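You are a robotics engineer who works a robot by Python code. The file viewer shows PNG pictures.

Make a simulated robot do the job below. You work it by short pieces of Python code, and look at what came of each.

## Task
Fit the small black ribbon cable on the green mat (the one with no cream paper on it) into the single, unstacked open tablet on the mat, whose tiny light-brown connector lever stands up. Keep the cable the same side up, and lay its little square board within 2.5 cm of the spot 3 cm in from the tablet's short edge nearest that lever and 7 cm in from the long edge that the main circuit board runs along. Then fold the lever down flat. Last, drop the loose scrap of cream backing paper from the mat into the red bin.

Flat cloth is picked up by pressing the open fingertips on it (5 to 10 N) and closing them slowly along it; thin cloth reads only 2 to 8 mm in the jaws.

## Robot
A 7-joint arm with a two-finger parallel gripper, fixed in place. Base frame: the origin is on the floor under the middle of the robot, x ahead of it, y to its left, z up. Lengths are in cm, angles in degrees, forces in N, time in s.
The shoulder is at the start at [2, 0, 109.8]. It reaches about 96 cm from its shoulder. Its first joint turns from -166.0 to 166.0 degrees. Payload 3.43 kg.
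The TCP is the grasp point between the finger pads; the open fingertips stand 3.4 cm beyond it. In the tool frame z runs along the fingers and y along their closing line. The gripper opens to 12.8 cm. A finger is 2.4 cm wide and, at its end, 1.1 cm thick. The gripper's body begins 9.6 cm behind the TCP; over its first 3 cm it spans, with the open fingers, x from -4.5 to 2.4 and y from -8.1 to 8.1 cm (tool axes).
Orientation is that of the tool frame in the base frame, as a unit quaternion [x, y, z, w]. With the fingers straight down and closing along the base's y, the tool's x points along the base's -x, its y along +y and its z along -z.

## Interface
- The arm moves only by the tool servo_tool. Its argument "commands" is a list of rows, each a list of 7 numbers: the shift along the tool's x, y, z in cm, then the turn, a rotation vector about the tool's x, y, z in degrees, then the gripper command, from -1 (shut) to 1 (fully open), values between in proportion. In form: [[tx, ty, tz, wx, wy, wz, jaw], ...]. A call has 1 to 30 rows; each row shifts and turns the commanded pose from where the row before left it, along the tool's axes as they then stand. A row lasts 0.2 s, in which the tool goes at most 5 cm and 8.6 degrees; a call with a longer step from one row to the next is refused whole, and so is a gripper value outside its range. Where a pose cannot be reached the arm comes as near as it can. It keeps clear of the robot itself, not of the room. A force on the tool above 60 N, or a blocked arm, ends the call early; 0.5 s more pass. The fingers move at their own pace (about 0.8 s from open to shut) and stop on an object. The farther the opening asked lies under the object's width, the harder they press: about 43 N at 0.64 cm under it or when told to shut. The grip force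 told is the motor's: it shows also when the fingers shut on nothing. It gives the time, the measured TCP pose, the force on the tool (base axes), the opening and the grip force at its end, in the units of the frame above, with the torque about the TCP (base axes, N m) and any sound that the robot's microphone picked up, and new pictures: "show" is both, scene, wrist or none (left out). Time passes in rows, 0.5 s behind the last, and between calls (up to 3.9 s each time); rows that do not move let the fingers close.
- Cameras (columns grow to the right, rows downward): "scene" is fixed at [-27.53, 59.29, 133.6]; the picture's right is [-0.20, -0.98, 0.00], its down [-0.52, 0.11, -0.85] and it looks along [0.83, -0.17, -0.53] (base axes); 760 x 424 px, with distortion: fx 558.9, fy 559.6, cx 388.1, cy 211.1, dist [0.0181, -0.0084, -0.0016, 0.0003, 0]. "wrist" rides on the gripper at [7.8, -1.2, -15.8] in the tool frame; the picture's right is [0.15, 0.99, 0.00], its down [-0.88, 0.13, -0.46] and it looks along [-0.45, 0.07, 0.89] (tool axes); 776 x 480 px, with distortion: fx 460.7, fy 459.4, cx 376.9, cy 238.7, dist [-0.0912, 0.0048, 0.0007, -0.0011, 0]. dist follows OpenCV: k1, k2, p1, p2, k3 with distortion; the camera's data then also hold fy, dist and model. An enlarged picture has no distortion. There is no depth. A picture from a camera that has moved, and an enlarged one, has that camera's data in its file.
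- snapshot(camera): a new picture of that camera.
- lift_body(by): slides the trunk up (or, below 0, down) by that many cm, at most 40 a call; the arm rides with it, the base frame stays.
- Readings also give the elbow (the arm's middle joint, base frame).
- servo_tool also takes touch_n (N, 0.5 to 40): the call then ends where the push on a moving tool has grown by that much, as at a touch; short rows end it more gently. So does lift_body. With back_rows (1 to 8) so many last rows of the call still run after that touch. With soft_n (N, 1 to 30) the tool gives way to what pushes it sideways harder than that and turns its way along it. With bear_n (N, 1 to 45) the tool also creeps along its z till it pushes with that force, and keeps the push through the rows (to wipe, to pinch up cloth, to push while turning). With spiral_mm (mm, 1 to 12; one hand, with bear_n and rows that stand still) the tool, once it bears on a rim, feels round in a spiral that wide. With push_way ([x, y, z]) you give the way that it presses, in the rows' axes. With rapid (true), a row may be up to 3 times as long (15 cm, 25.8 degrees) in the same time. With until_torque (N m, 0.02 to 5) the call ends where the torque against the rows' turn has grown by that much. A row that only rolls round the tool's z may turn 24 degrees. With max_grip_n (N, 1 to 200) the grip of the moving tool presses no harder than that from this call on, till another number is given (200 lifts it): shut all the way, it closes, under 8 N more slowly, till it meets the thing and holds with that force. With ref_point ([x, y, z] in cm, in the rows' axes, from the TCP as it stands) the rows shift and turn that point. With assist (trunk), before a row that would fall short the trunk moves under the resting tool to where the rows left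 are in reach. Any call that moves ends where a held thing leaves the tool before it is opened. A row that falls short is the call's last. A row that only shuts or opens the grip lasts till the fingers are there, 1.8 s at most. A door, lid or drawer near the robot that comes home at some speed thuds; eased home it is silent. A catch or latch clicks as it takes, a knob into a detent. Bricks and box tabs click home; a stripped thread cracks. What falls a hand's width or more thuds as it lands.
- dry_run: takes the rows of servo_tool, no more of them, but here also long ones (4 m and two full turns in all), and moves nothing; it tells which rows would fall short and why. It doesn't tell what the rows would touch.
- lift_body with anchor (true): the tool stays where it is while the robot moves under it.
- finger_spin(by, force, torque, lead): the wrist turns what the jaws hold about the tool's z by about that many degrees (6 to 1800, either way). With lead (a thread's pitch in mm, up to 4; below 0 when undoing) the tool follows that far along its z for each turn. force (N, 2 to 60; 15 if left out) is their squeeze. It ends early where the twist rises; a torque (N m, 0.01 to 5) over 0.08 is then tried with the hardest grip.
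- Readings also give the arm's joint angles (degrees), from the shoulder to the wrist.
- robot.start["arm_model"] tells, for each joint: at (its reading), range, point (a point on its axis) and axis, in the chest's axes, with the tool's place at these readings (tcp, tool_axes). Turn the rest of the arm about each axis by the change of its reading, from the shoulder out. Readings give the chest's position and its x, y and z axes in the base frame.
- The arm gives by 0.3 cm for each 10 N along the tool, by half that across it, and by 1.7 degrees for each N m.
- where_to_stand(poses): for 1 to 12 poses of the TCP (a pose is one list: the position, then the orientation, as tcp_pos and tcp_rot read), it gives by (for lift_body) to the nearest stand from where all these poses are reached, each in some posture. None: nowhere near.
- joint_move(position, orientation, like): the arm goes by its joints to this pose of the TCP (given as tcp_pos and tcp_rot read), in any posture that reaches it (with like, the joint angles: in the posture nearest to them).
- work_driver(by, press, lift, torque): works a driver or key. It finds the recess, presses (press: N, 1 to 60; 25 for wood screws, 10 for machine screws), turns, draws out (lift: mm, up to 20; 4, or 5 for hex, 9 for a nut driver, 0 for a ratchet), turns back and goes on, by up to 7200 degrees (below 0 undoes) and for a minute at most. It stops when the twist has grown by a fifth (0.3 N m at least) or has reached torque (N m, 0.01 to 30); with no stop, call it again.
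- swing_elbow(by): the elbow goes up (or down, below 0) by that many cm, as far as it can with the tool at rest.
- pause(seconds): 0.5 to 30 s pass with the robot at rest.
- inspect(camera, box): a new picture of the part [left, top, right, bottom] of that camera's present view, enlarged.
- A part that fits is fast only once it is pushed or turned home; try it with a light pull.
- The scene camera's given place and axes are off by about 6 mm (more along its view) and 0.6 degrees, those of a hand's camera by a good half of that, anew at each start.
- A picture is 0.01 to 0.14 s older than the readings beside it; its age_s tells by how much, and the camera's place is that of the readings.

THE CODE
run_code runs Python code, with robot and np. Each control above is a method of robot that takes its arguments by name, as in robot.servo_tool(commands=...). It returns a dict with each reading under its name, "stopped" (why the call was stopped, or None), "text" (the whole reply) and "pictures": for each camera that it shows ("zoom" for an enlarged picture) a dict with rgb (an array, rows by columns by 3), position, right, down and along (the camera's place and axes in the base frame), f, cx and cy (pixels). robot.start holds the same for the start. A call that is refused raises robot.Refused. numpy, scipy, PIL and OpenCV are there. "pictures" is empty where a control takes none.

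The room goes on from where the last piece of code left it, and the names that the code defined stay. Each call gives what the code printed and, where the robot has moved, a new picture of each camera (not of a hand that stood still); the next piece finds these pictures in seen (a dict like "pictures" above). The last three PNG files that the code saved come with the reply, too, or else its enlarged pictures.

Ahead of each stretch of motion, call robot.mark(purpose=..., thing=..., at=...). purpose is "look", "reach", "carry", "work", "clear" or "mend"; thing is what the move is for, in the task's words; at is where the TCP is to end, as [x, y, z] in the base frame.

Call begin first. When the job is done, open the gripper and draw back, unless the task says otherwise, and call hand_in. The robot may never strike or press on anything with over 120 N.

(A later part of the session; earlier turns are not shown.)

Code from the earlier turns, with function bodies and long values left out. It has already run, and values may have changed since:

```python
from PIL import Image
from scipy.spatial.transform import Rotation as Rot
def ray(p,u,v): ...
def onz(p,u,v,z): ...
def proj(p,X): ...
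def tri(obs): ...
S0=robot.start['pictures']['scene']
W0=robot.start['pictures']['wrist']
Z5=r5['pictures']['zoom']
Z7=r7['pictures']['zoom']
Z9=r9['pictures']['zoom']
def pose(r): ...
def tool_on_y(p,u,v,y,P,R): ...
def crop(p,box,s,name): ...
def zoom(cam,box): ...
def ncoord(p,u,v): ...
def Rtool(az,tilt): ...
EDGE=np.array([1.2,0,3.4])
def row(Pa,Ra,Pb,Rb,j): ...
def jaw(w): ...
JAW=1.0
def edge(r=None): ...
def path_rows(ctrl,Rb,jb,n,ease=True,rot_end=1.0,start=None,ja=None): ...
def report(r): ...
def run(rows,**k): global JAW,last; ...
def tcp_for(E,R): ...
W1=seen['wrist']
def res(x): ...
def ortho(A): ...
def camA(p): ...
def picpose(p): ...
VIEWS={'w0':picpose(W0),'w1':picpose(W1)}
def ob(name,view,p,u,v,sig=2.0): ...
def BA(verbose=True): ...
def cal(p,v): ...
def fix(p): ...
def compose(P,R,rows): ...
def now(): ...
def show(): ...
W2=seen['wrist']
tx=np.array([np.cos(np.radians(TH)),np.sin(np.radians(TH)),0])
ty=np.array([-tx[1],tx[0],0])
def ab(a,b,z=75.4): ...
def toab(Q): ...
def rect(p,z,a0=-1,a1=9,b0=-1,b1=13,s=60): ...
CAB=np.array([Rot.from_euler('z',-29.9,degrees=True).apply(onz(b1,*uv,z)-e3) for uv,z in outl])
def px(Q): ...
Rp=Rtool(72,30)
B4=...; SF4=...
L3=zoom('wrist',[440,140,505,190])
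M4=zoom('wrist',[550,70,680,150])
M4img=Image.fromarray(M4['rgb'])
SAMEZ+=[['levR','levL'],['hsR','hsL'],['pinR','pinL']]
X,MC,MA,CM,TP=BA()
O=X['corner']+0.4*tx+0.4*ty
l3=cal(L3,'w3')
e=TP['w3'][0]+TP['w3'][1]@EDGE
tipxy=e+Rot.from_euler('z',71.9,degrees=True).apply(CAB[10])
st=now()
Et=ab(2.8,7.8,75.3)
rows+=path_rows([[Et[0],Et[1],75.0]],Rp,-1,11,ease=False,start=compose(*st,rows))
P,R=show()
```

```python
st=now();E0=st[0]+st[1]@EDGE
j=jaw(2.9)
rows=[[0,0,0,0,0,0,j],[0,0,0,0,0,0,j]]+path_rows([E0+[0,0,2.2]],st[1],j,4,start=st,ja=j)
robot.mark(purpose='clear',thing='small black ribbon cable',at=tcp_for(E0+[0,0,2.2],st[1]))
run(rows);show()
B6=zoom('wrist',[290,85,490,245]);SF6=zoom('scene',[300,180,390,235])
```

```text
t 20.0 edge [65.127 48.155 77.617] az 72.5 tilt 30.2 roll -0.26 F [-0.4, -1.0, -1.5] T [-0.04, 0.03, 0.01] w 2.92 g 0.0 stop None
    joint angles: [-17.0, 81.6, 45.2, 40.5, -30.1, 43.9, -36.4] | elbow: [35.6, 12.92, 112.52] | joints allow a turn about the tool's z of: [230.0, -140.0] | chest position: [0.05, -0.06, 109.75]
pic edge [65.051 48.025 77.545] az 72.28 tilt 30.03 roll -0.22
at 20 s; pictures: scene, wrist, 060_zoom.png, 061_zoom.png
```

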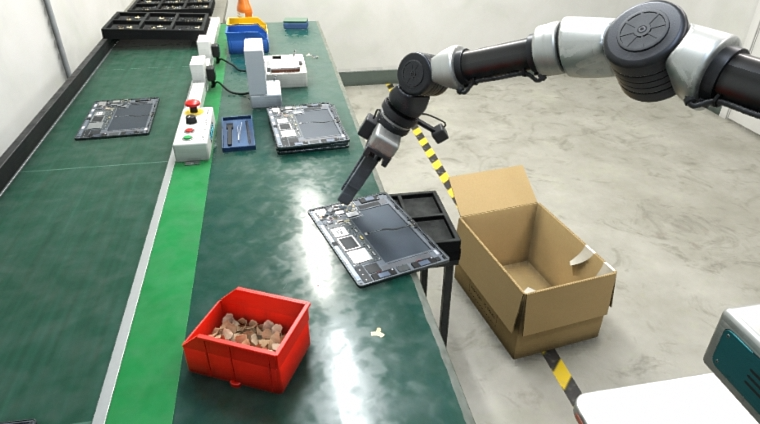

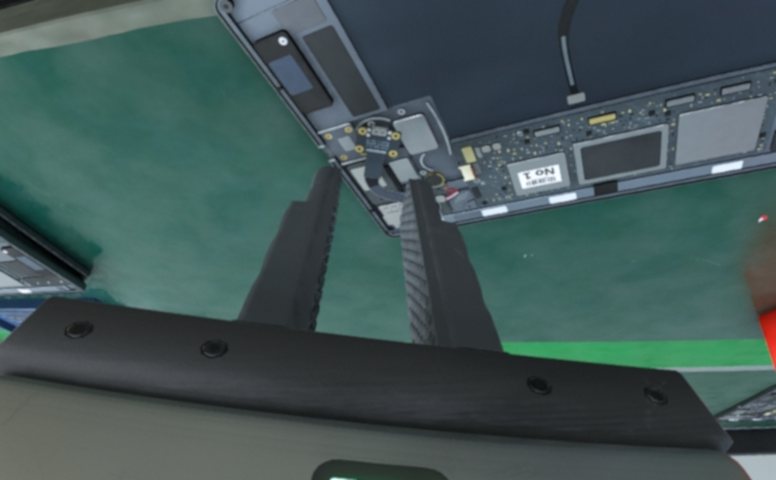

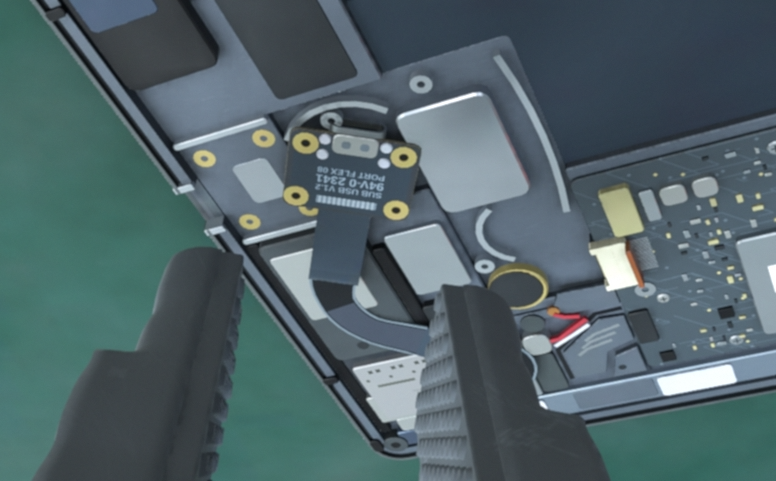

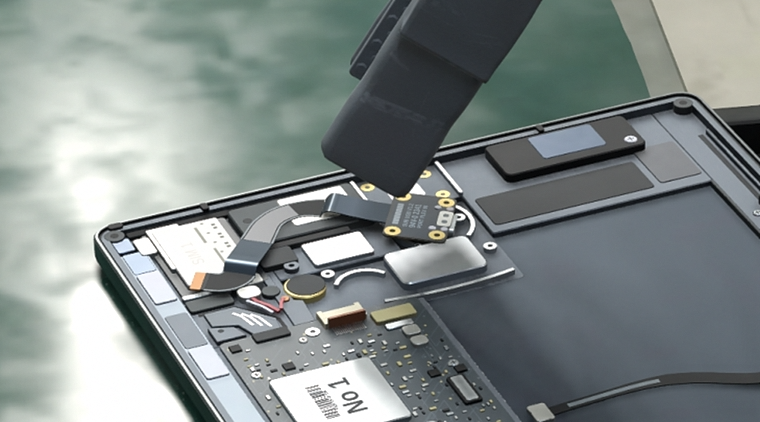

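```python
b6=fix(B6);s6=cal(SF6,'s')
hs=[]
for a,b_ in [((305,143),(446,203)),((403,157),(437,235)),((396,210),(392,231)),((295,196),(443,194))][:3]:
    q,r_=tri([(b6,*a),(s6,*b_)]);hs.append(q);print(toab(q),r_)
c=(hs[0]+hs[2])/2;n=np.cross(hs[1]-hs[0],hs[2]-hs[1]);n/=np.linalg.norm(n)
print('board',toab(c),'dist',np.linalg.norm(toab(c)[:2]-[3,7]),'tilt',np.degrees(np.arccos(abs(n[2]))))
Rl=Rtool(14.5,30);st=now();E0=st[0]+st[1]@EDGE
El=ab(6.05,4.1,76.4)
rows=path_rows([El+[0,0,2.2],El],Rl,-1,13,start=st,rot_end=0.9)
a=np.array(rows);print(np.linalg.norm(a[:,:3],axis=1).max(),np.linalg.norm(a[:,3:6],axis=1).max())
d=robot.dry_run(commands=rows);print(d['text'])
if 'every row' in d['text'] and np.linalg.norm(toab(c)[:2]-[3,7])<1.8:
    robot.mark(purpose='reach',thing='connector lever',at=tcp_for(ab(6.05,4.1,75.5),Rl))
    run(rows);P,R=show();print(toab(P+R@EDGE))
    B7=zoom('wrist',[315,110,445,195]);SF7=zoom('scene',[300,180,390,235])
```

```text
[ 2.312  8.633 75.375] [0.028, 0.028]
[ 3.673  7.814 75.393] [0.025, 0.025]
[ 3.127  6.812 75.469] [0.024, 0.024]
board [ 2.72   7.723 75.422] dist 0.7752797722860532 tilt 3.863552854022265
0.7461845353488926 7.3927134233829035
every row is in reach
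t 22.9 edge [60.784 50.945 76.595] az 14.4 tilt 29.9 roll 0.18 F [-0.7, -0.1, 0.5] T [-0.03, 0.02, -0.03] w 0.0 g 3.7 stop None
    joint angles: [-46.1, 70.6, -0.5, 53.3, -27.4, 32.9, 51.7] | elbow: [26.41, 25.29, 118.32] | joints allow a turn about the tool's z of: [150.0, -240.0] | chest position: [0.05, -0.06, 109.76]
pic edge [60.876 50.792 76.538] az 14.37 tilt 29.89 roll 0.29
[ 6.151  4.109 76.538]
at 23 s; pictures: scene, wrist, 067_zoom.png, 068_zoom.png
```

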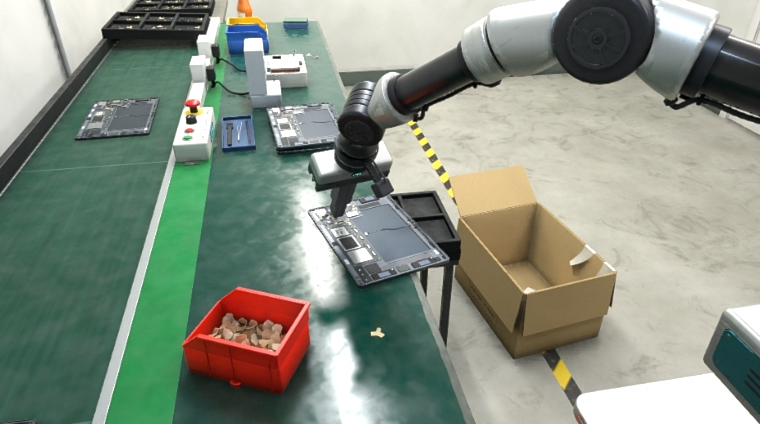

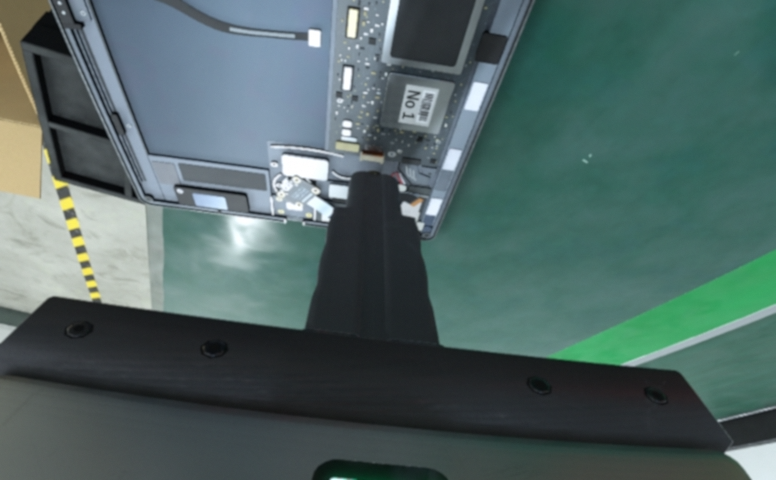

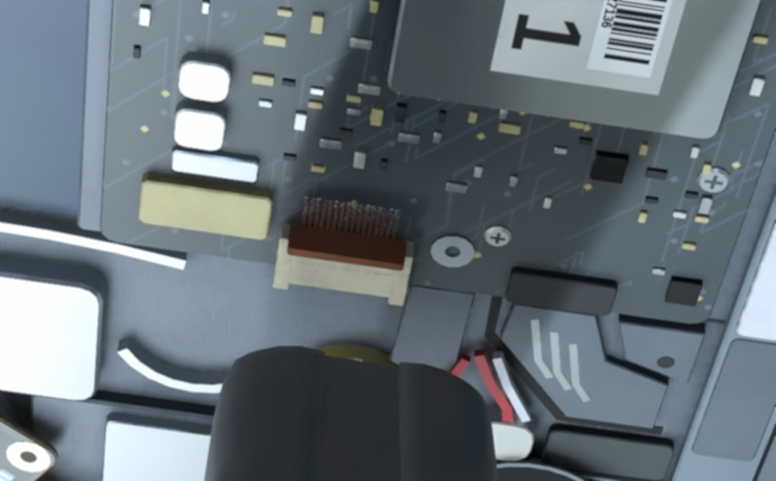

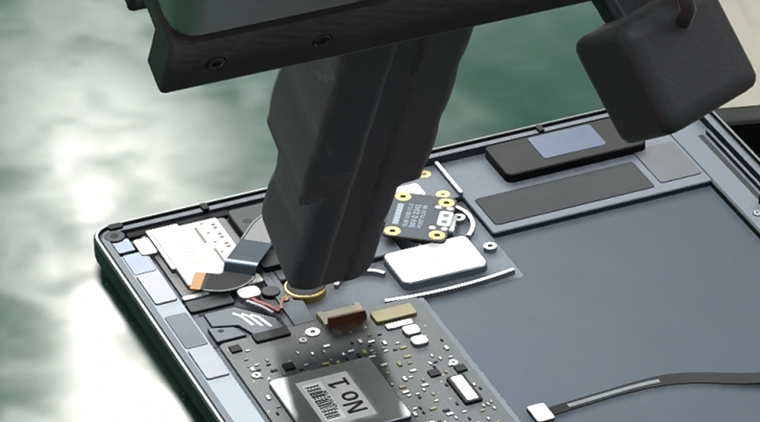

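```python
VIEWS['w4']=picpose(B7)
for nm,a in [('washer',(453,251)),('levR',(288,252)),('levL',(405,265)),('hsR',(274,287)),('hsL',(404,306)),('pinR',(304,197)),('pinL',(400,209))]: ob(nm,'w4',B7,*a)
ob('plug','w4',seen['wrist'],314,38,1.0)
X,MC,MA,CM,TP=BA(False)
for k in ['levR','levL','hsR','hsL','pinR','washer','m_speck']: print(k,toab(X[k]))
e=TP['w4'][0]+TP['w4'][1]@EDGE;st=now();E0=st[0]+st[1]@EDGE;dE=e-E0;print('edge',toab(e),dE)
aL=toab(X['levR'])[0];zH=X['hsR'][2]
Eh=ab(aL-0.48,4.15,zH)-dE
rows=path_rows([Eh+[0,0,0.3]],Rl,-1,3,start=st)
rows+=path_rows([Eh+[0,0,-0.35]],Rl,-1,16,ease=False,start=compose(*st,rows))
if np.linalg.norm(dE)<0.2:
    robot.mark(purpose='reach',thing='connector lever',at=tcp_for(Eh,Rl))
    run(rows,touch_n=1.8);P,R=show();print(toab(P+R@EDGE+dE))
    B8=zoom('wrist',[315,120,445,205]);SF8=zoom('scene',[315,200,365,235])
```

```text
levR [ 6.552  4.777 75.738]
levL [ 6.554  3.81  75.727]
hsR [ 5.887  4.845 75.564]
hsL [ 5.883  3.733 75.564]
pinR [ 6.837  4.691 75.416]
washer [ 6.474  3.405 75.425]
m_speck [21.582 -5.719 74.909]
edge [ 6.179  4.063 76.468] [-0.039  0.037 -0.07 ]
t 26.0 edge [61.048 50.912 75.663] az 14.5 tilt 29.8 roll -0.16 F [0.9, -0.4, -0.4] T [-0.03, 0.01, 0.0] w 0.0 g 3.5 stop stopped in row 13: the force on the tool changed by as much as was asked; the commanded pose now lies on the row's line, as far along as the tool got
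    joint angles: [-46.0, 72.2, -0.5, 51.4, -27.3, 33.6, 51.3] | elbow: [26.65, 25.33, 117.21] | joints allow a turn about the tool's z of: [150.0, -240.0] | chest position: [0.05, -0.06, 109.75] | stopped in row 13: the force on the tool changed by as much as was asked; the commanded pose now lies on the row's line, as far along as the tool got
pic edge [61.145 50.825 75.531] az 14.35 tilt 29.67 roll -0.15
[ 5.911  4.099 75.461]
at 26 s; pictures: scene, wrist, 073_zoom.png, 074_zoom.png
```

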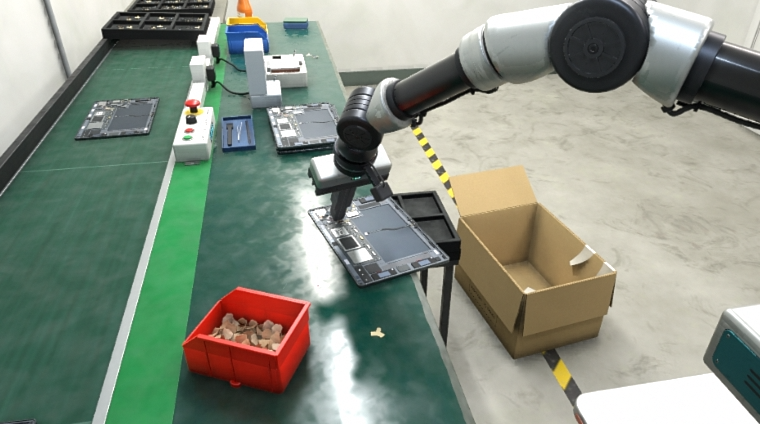

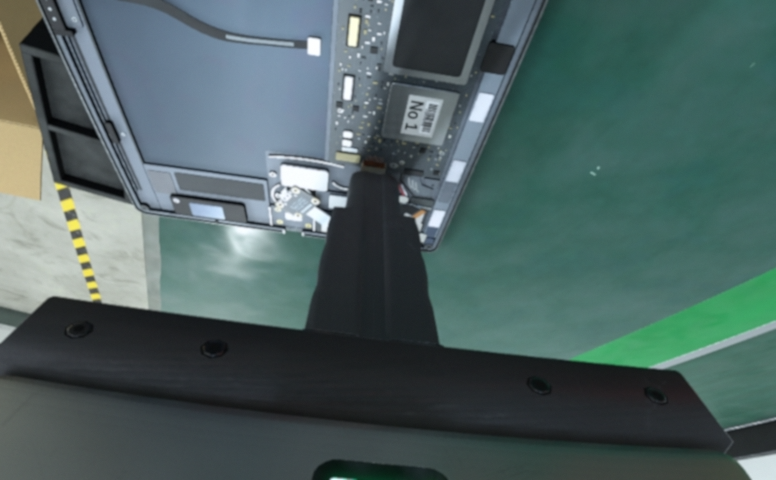

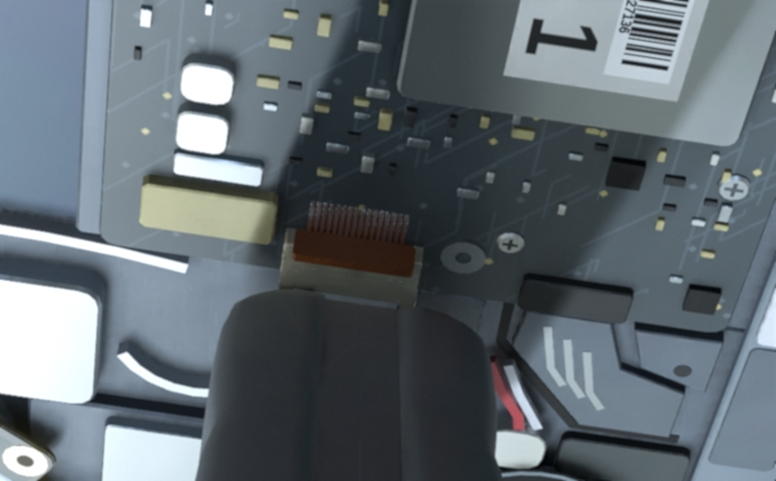

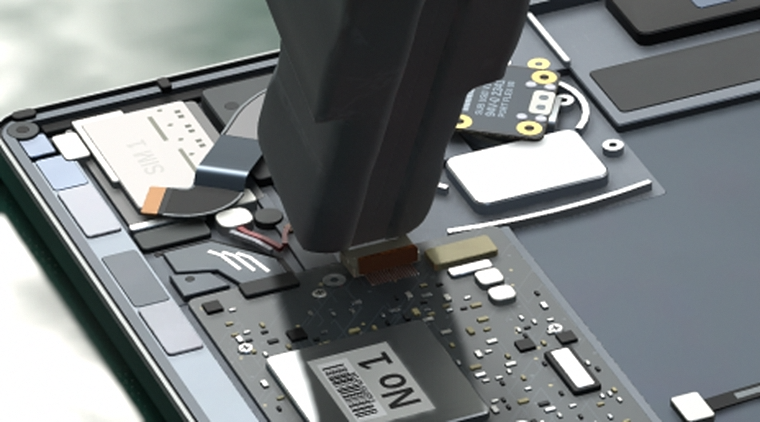

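```python
def steps(dv,n,R,j=-1): 
    t=R.T@np.array(dv,float)/n;return [[float(t[0]),float(t[1]),float(t[2]),0,0,0,j] for _ in range(n)]
P,R=now()
robot.mark(purpose='work',thing='connector lever',at=tcp_for(ab(6.75,4.1,75.52),Rl))
run(steps(-0.35*tx,4,R),touch_n=3.5);P,R=show();print(toab(P+R@EDGE+dE))
B9=zoom('wrist',[340,140,410,185]);SF9=zoom('scene',[315,200,365,235])
```

```text
t 27.5 edge [60.608 50.972 75.763] az 14.5 tilt 29.8 roll -0.16 F [0.4, 0.3, 0.5] T [0.01, 0.0, 0.02] w 0.0 g 4.1 stop None
    joint angles: [-46.4, 71.5, -0.8, 52.7, -27.4, 33.0, 51.9] | elbow: [26.32, 25.15, 117.94] | joints allow a turn about the tool's z of: [150.0, -240.0] | chest position: [0.05, -0.06, 109.76]
pic edge [60.775 50.779 75.657] az 14.38 tilt 29.73 roll -0.13
[ 6.28   4.05  75.587]
at 27 s; pictures: scene, wrist, 079_zoom.png, 080_zoom.png
```

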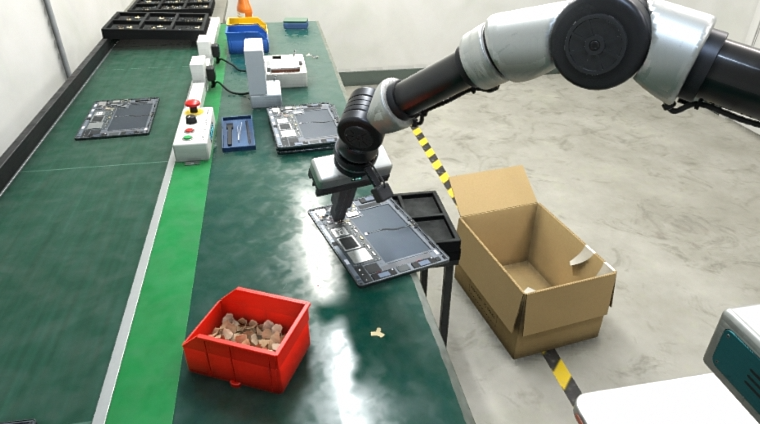

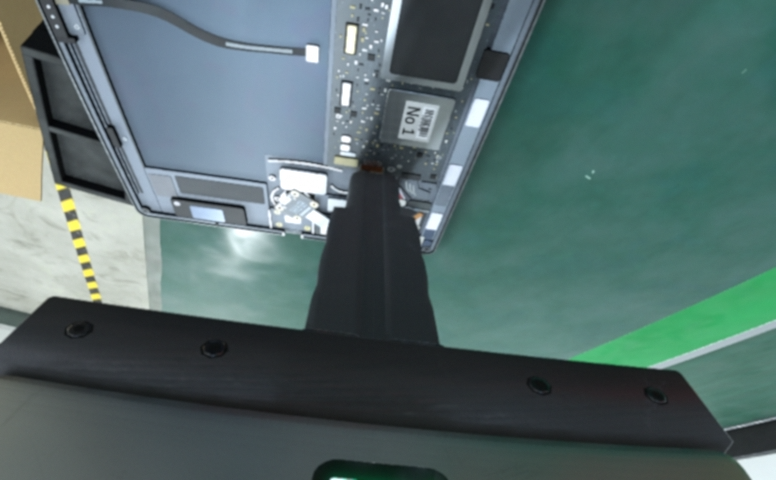

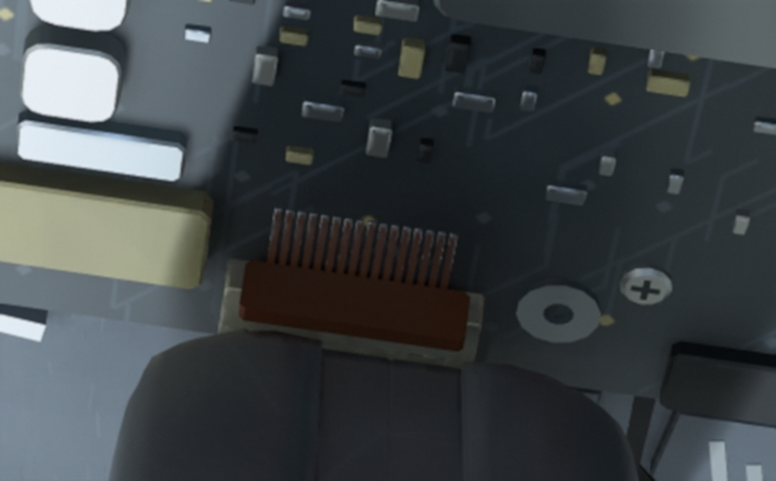

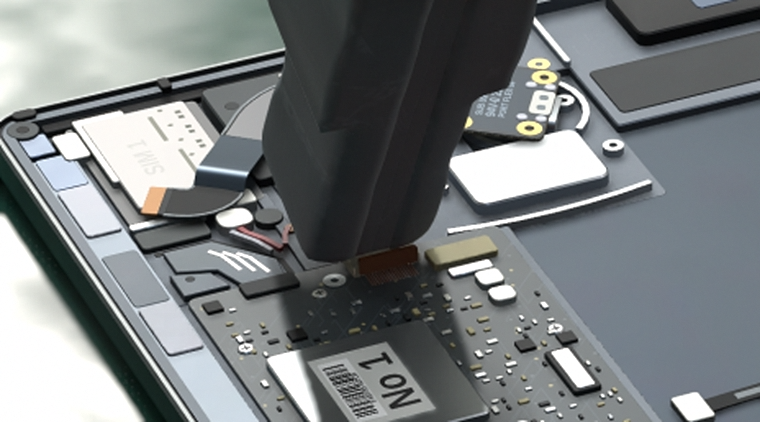

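```python
P,R=now();down=[float(x) for x in R.T@np.array([0,0,-1.])]
still=[[0,0,0,0,0,0,-1]]
run(still*2+steps(-0.5*tx,8,R)+still*2,bear_n=2.5,push_way=down);P,R=show();print(toab(P+R@EDGE+dE))
B10=zoom('wrist',[340,140,410,185]);SF10=zoom('scene',[315,200,365,235])
```

```text
t 30.0 edge [60.278 50.772 75.623] az 14.5 tilt 29.8 roll -0.16 F [0.7, -1.1, 4.0] T [-0.05, -0.08, 0.0] w 0.0 g 3.3 stop None
    mean force: [1.59, -0.14, 2.51] | joint angles: [-46.9, 70.8, -1.5, 54.5, -27.6, 32.0, 52.8] | elbow: [26.21, 25.96, 118.0] | joints allow a turn about the tool's z of: [160.0, -240.0] | chest position: [0.03, -0.08, 109.76]
pic edge [60.392 50.703 75.603] az 14.42 tilt 29.90 roll -0.17
[ 6.67   4.027 75.533]
at 30 s; pictures: scene, wrist, 085_zoom.png, 086_zoom.png
```

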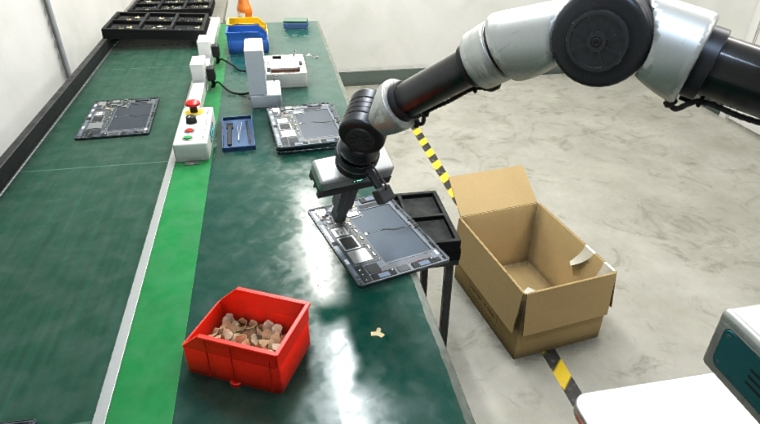

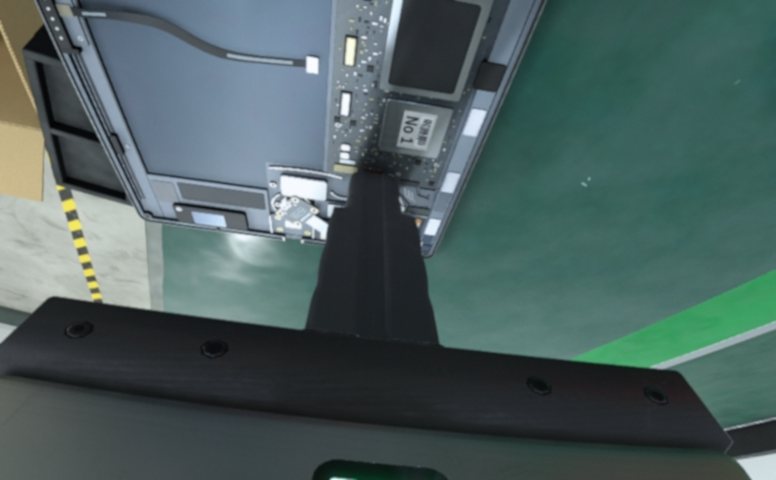

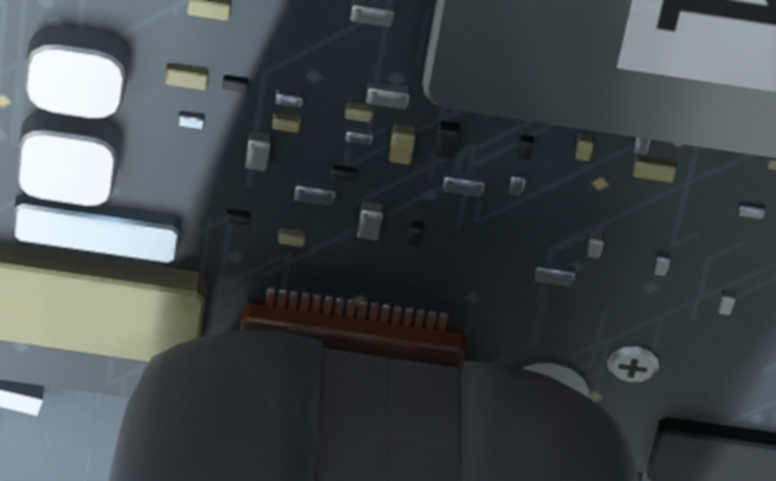

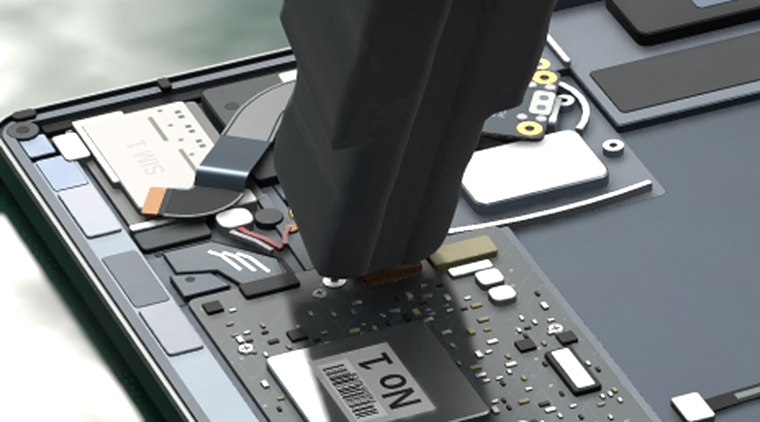

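```python
st=now();E0=st[0]+st[1]@EDGE;E1=E0+[0,0,3.0]-0.5*tx
robot.mark(purpose='clear',thing='connector lever',at=tcp_for(E1,st[1]))
run(path_rows([E0+[0,0,1.5],E1],st[1],-1,5,start=st));show()
B11=zoom('wrist',[315,85,445,170]);SF11=zoom('scene',[328,198,368,228])
crop(SF11,(195,280,345,375),6,'b.png');crop(B11,(230,180,530,380),3,'c.png');Image.fromarray(SF11['rgb']).save('a.png')
```

```text
t 31.4 edge [59.768 50.642 78.603] az 14.5 tilt 29.8 roll -0.16 F [-0.1, 0.2, -0.5] T [-0.02, 0.0, -0.02] w 0.0 g 3.4 stop None
    joint angles: [-47.0, 66.5, -1.3, 58.1, -27.3, 32.7, 52.4] | elbow: [25.65, 25.22, 120.9] | joints allow a turn about the tool's z of: [160.0, -240.0] | chest position: [0.05, -0.06, 109.76]
pic edge [59.81  50.394 78.461] az 14.43 tilt 29.75 roll -0.22
at 31 s; pictures: scene, wrist, b.png, c.png, a.png
```

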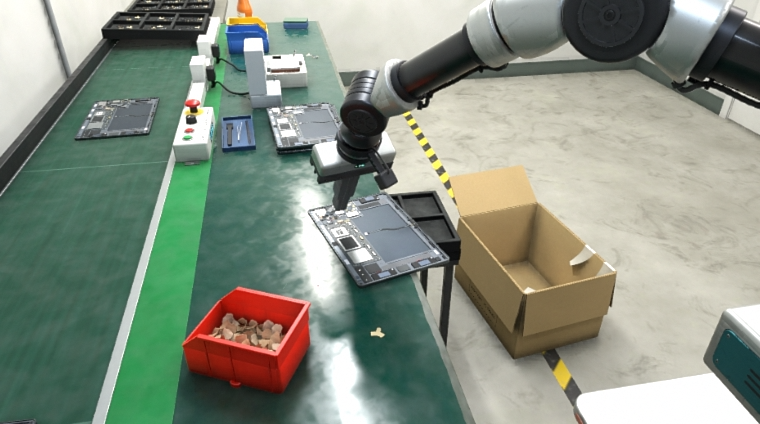

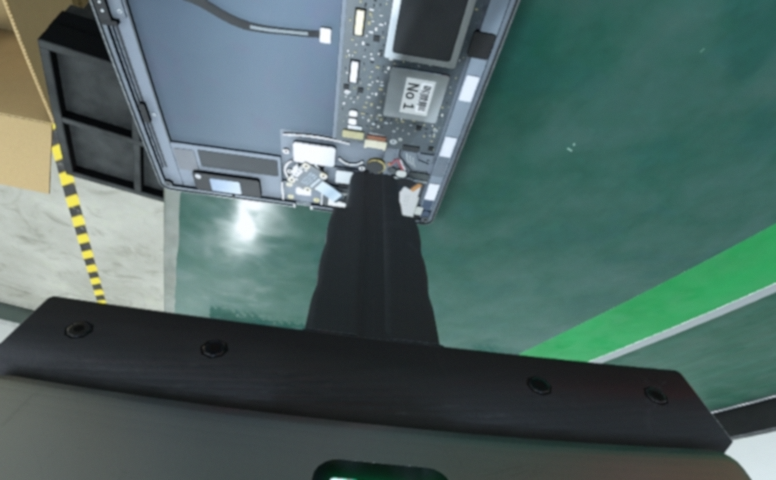

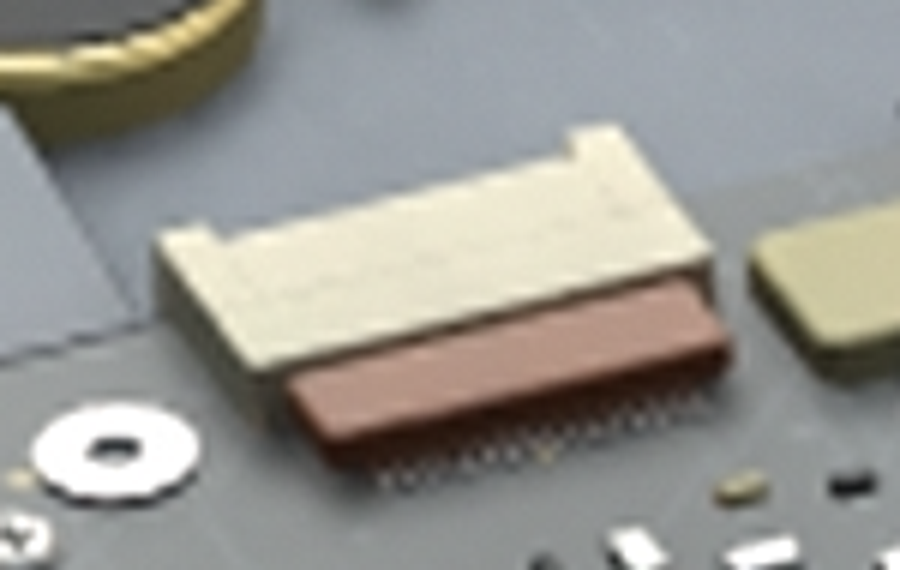

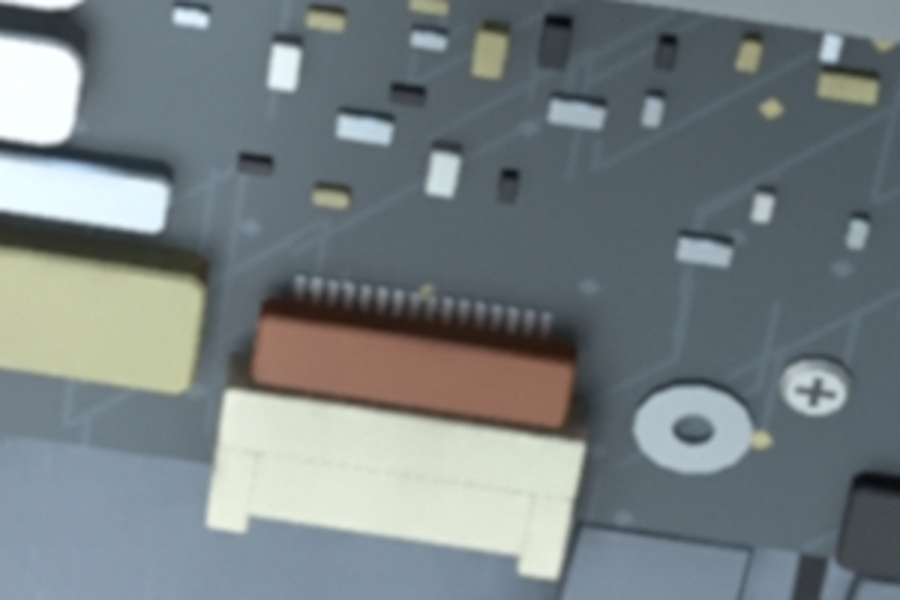

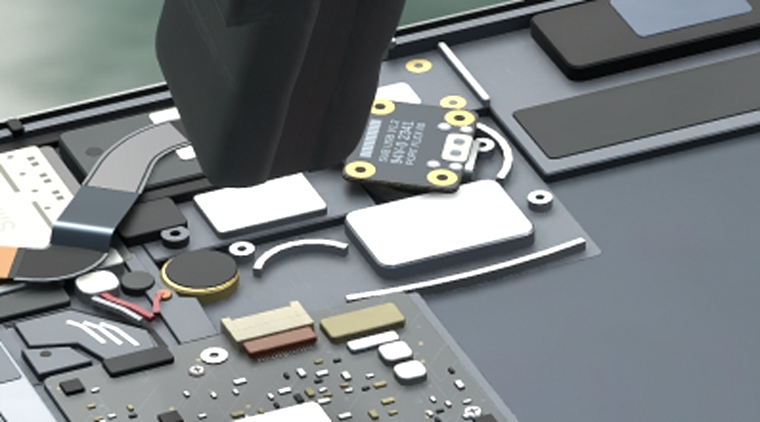

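```python
z5=cal(Z5,'s');s0=cal(S0,'s');w0=cal(W0,'w0');w1=cal(W1,'w1');w2=cal(W2,'w2');zm=X['m_speck'][2]
for n,uv in [('L far',(268,202)),('L near',(272,248)),('R far',(440,239)),('R near',(392,269)),('tab L',(332,199)),('tab R',(382,207)),('mid near',(348,247)),('tab top',(367,152))]:
    print(n,onz(z5,*uv,zm))
print('bin D',tri([(s0,238,287),(w1,630,181),(w2,630,298)]))
for uv in [(183,344),(280,355),(310,303),(238,287),(220,300)]: print(uv,onz(s0,*uv,82.3))
crop(W0,(685,0,730,35),16,'a.png')
BZ=zoom('scene',[170,275,330,400]);Image.fromarray(BZ['rgb']).save('b.png')
SZ=zoom('scene',[362,322,392,342]);Image.fromarray(SZ['rgb']).save('c.png')
```

```text
L far [31.553 49.782 74.909]
L near [30.782 49.867 74.909]
R far [30.553 47.858 74.909]
R near [30.17  48.518 74.909]
tab L [31.459 49.013 74.909]
tab R [31.213 48.444 74.909]
mid near [30.628 48.968 74.909]
tab top [32.171 48.451 74.909]
bin D (array([35.766, 67.734, 82.545]), [0.086, 0.029, 0.058])
(183, 344) [26.314 74.141 82.3  ]
(280, 355) [22.224 62.482 82.3  ]
(310, 303) [30.973 58.173 82.3  ]
(238, 287) [36.208 67.804 82.3  ]
(220, 300) [33.859 70.122 82.3  ]
at 31 s; pictures: a.png, b.png, c.png
```

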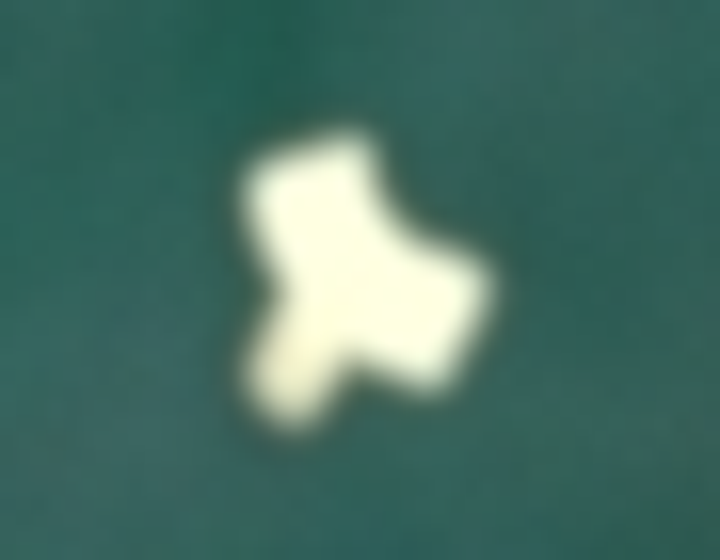

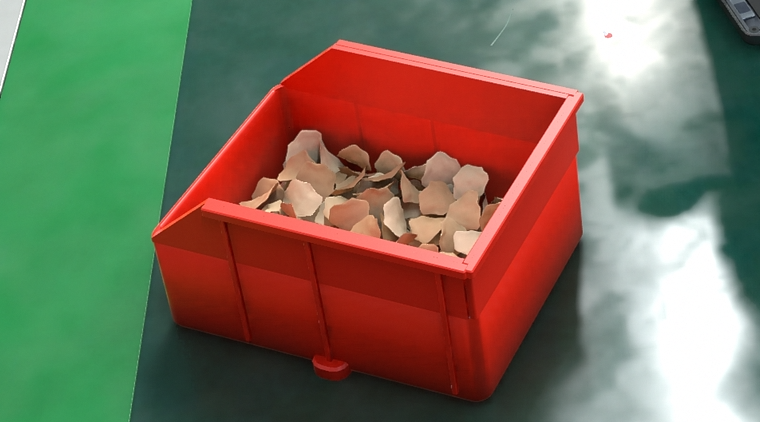

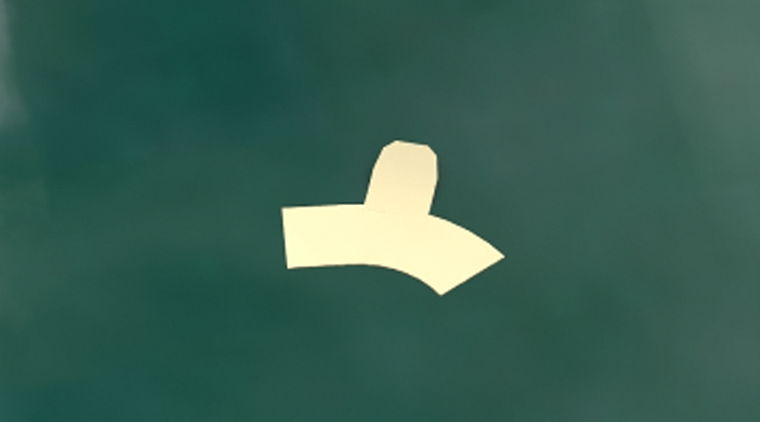

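```python
Rs=Rtool(-23.4,0);st=now();E0=st[0]+st[1]@EDGE;Es=np.array([31.48,48.67,77.4])
rows=path_rows([E0+[-6,0,4],Es+[2,0,7],Es],Rs,jaw(3.0),16,start=st,rot_end=0.9)
a=np.array(rows);print(np.linalg.norm(a[:,:3],axis=1).max(),np.linalg.norm(a[:,3:6],axis=1).max())
d=robot.dry_run(commands=rows);print(d['text'])
if 'every row' in d['text']:
    robot.mark(purpose='reach',thing='scrap of cream backing paper',at=tcp_for([31.48,48.67,74.92],Rs))
    run(rows);show()
    B12=zoom('wrist',[310,110,440,215]);SF12=zoom('scene',[335,285,425,350]);SF12b=zoom('scene',[300,180,390,235])
```

```text
2.678939791348333 4.956480832759212
every row is in reach
t 35.0 edge [31.444 48.841 77.428] az -23.2 tilt 0.1 roll 0.02 F [0.5, 0.7, 0.5] T [0.02, 0.04, 0.02] w 3.11 g 0.1 stop None
    joint angles: [-55.5, 52.3, 3.4, 84.7, -4.1, 43.2, 83.7] | elbow: [19.3, 25.34, 129.12] | joints allow a turn about the tool's z of: [130.0, -290.0] | chest position: [0.05, -0.06, 109.76]
pic edge [31.416 48.829 77.3  ] az -23.23 tilt 0.16 roll -0.12
at 35 s; pictures: scene, wrist, 100_zoom.png, 101_zoom.png, 102_zoom.png
```

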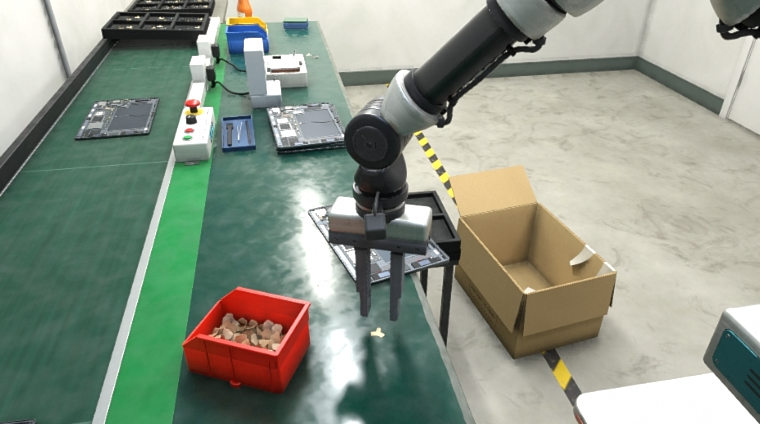

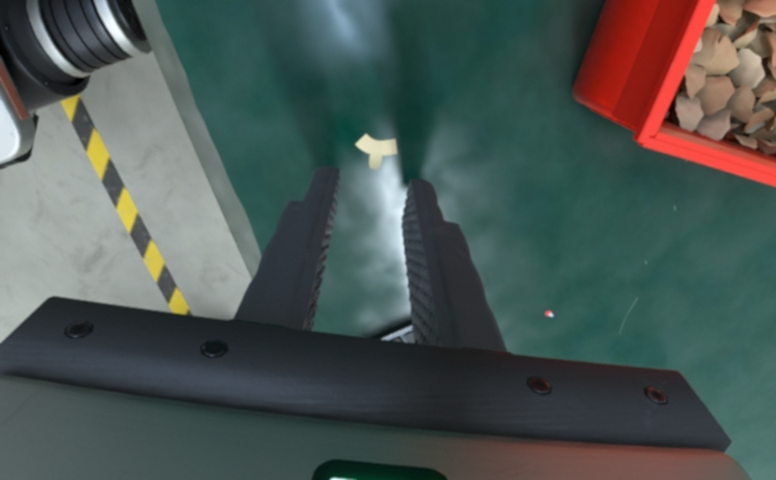

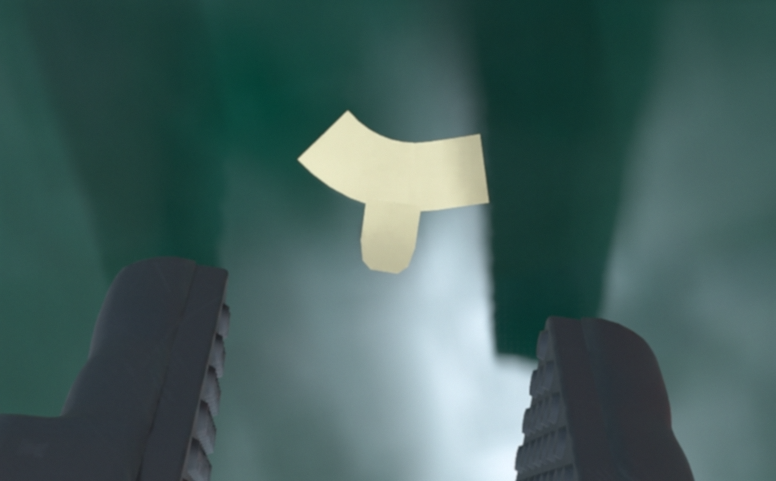

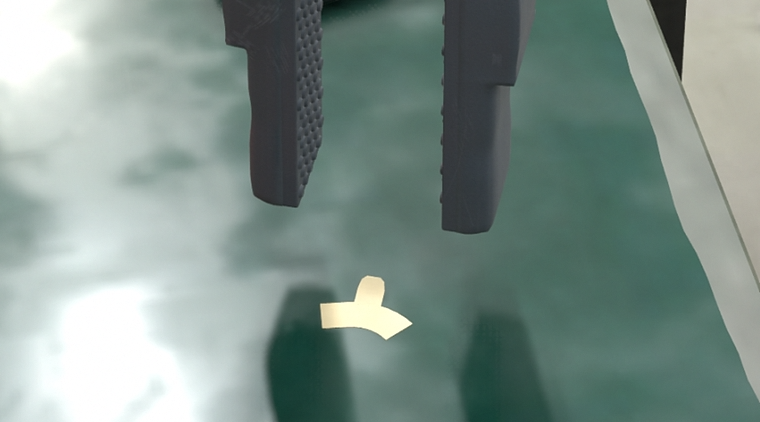

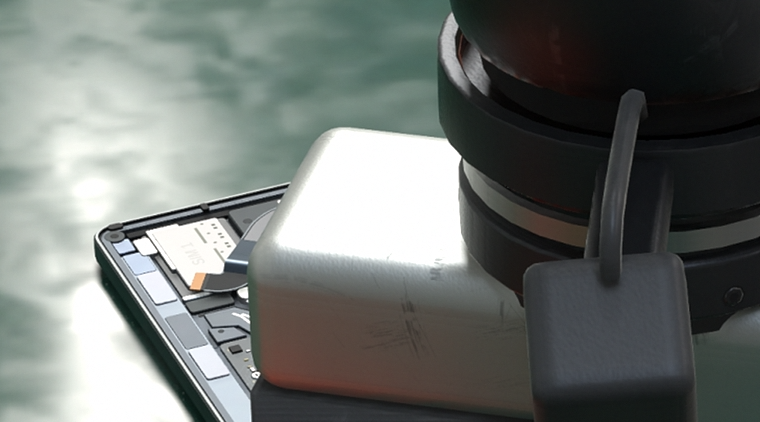

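```python
b=fix(B12);sz=cal(SZ,'s');st=now();E0=st[0]+st[1]@EDGE
Rz=Rot.from_euler('z',23.3,degrees=True);SP={}
for n,a,c in [('Lfar',(489,203),(282,208)),('Lnear',(480,134),(288,268)),('Rfar',(297,159),(505,256)),('Rnear',(348,110),(441,295)),('tabL',(421,211),(364,204)),('tabR',(365,204),(429,214)),('topL',(397,274),(396,140)),('topR',(371,270),(428,145)),('midL',(415,248),(373,168)),('midR',(360,240),(438,178))]:
    q,r_=tri([(b,*a),(sz,*c)]);SP[n]=q;print(n,q,Rz.apply(q-E0),r_)
for uv,sy in [((298,207),1),((442,229),-1)]:
    Q=st[0]+st[1]@np.array([1.17,sy*(3.11/2+0.09),3.4]);print(proj(cal(SF12,'s'),Q),uv)
```

```text
Lfar [31.458 49.863 75.012] [-0.37   0.967 -2.288] [0.071, 0.071]
Lnear [30.685 49.944 75.01 ] [-1.112  0.736 -2.29 ] [0.074, 0.074]
Rfar [30.461 47.943 74.998] [-0.527 -1.191 -2.302] [0.071, 0.071]
Rnear [30.077 48.622 75.006] [-1.148 -0.719 -2.294] [0.075, 0.075]
tabL [31.358 49.11  75.017] [-0.164  0.236 -2.283] [0.074, 0.074]
tabR [31.135 48.532 74.995] [-0.141 -0.383 -2.305] [0.071, 0.071]
topL [31.936 48.693 75.204] [ 0.532  0.082 -2.096] [0.067, 0.067]
topR [31.821 48.417 75.197] [ 0.535 -0.217 -2.103] [0.074, 0.074]
midL [31.731 48.951 75.09 ] [ 0.241  0.237 -2.209] [0.069, 0.069]
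midR [31.492 48.38  75.082] [ 0.248 -0.381 -2.217] [0.071, 0.071]
[290.596 210.985] (298, 207)
[435.379 233.039] (442, 229)
at 35 s; pictures: none, as the robot has not moved
```

```python
j=jaw(1.8);Eg=E0+Rz.inv().apply([-0.02,0,0])
rows=path_rows([[Eg[0],Eg[1],75.25]],Rs,j,5,start=st)
rows+=path_rows([[Eg[0],Eg[1],74.55]],Rs,j,12,ease=False,start=compose(*st,rows),ja=j)
robot.mark(purpose='reach',thing='scrap of cream backing paper',at=tcp_for([Eg[0],Eg[1],74.95],Rs))
run(rows,touch_n=3);show()
B13=zoom('wrist',[310,130,440,215])
```

```text
t 38.4 edge [31.46  48.836 75.021] az -23.2 tilt 0.2 roll 0.22 F [0.1, -0.5, -0.2] T [0.0, 0.04, 0.01] w 1.91 g 0.0 stop stopped in row 14: the force on the tool changed by as much as was asked; the commanded pose now lies on the row's line, as far along as the tool got
    joint angles: [-55.5, 54.7, 3.2, 84.5, -4.1, 40.6, 83.7] | elbow: [19.43, 26.34, 127.68] | joints allow a turn about the tool's z of: [130.0, -290.0] | chest position: [0.05, -0.06, 109.75] | stopped in row 14: the force on the tool changed by as much as was asked; the commanded pose now lies on the row's line, as far along as the tool got
pic edge [31.523 48.766 74.879] az -23.24 tilt 0.23 roll 0.23
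at 38 s; pictures: scene, wrist, 107_zoom.png
```

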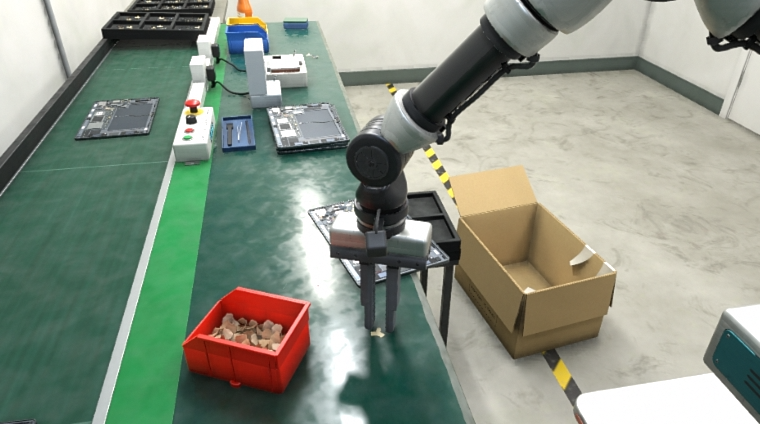

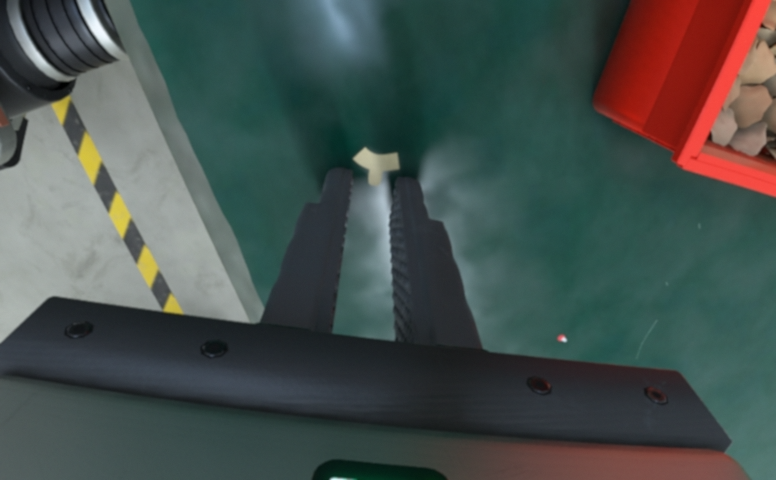

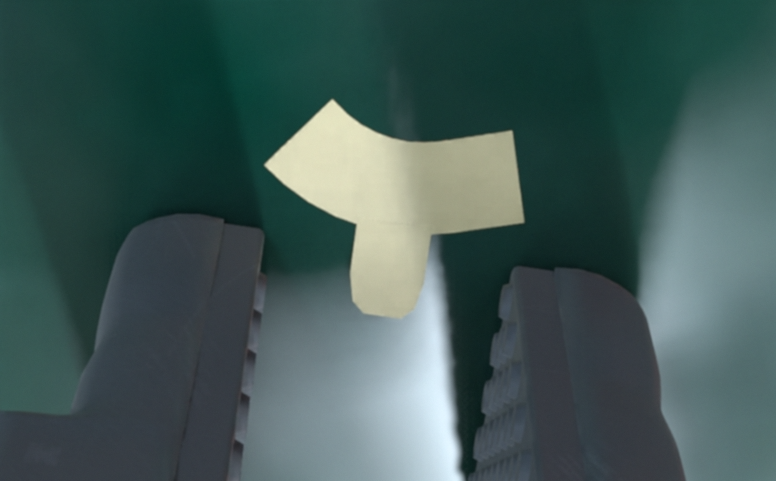

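```python
j=JAW
rows=[[0,0,0,0,0,0,j]]*3+[[0,0,0,0,0,0,-1]]*3
run(rows,bear_n=3,max_grip_n=7);show()
B14=zoom('wrist',[310,130,440,215]);SF14=zoom('scene',[350,310,410,350])
```

```text
t 40.6 edge [31.44  48.82  75.012] az -23.1 tilt 0.3 roll 0.34 F [1.2, -0.7, 1.3] T [-0.02, -0.02, -0.01] w 0.49 g 8.9 stop None
    mean force: [0.36, -0.12, 2.98] | joint angles: [-55.5, 54.7, 3.2, 84.6, -4.0, 40.5, 83.6] | elbow: [19.35, 26.17, 127.56] | joints allow a turn about the tool's z of: [130.0, -290.0] | chest position: [0.04, -0.07, 109.76]
pic edge [31.505 48.744 74.878] az -23.21 tilt 0.28 roll 0.27
at 41 s; pictures: scene, wrist, 111_zoom.png, 112_zoom.png
```

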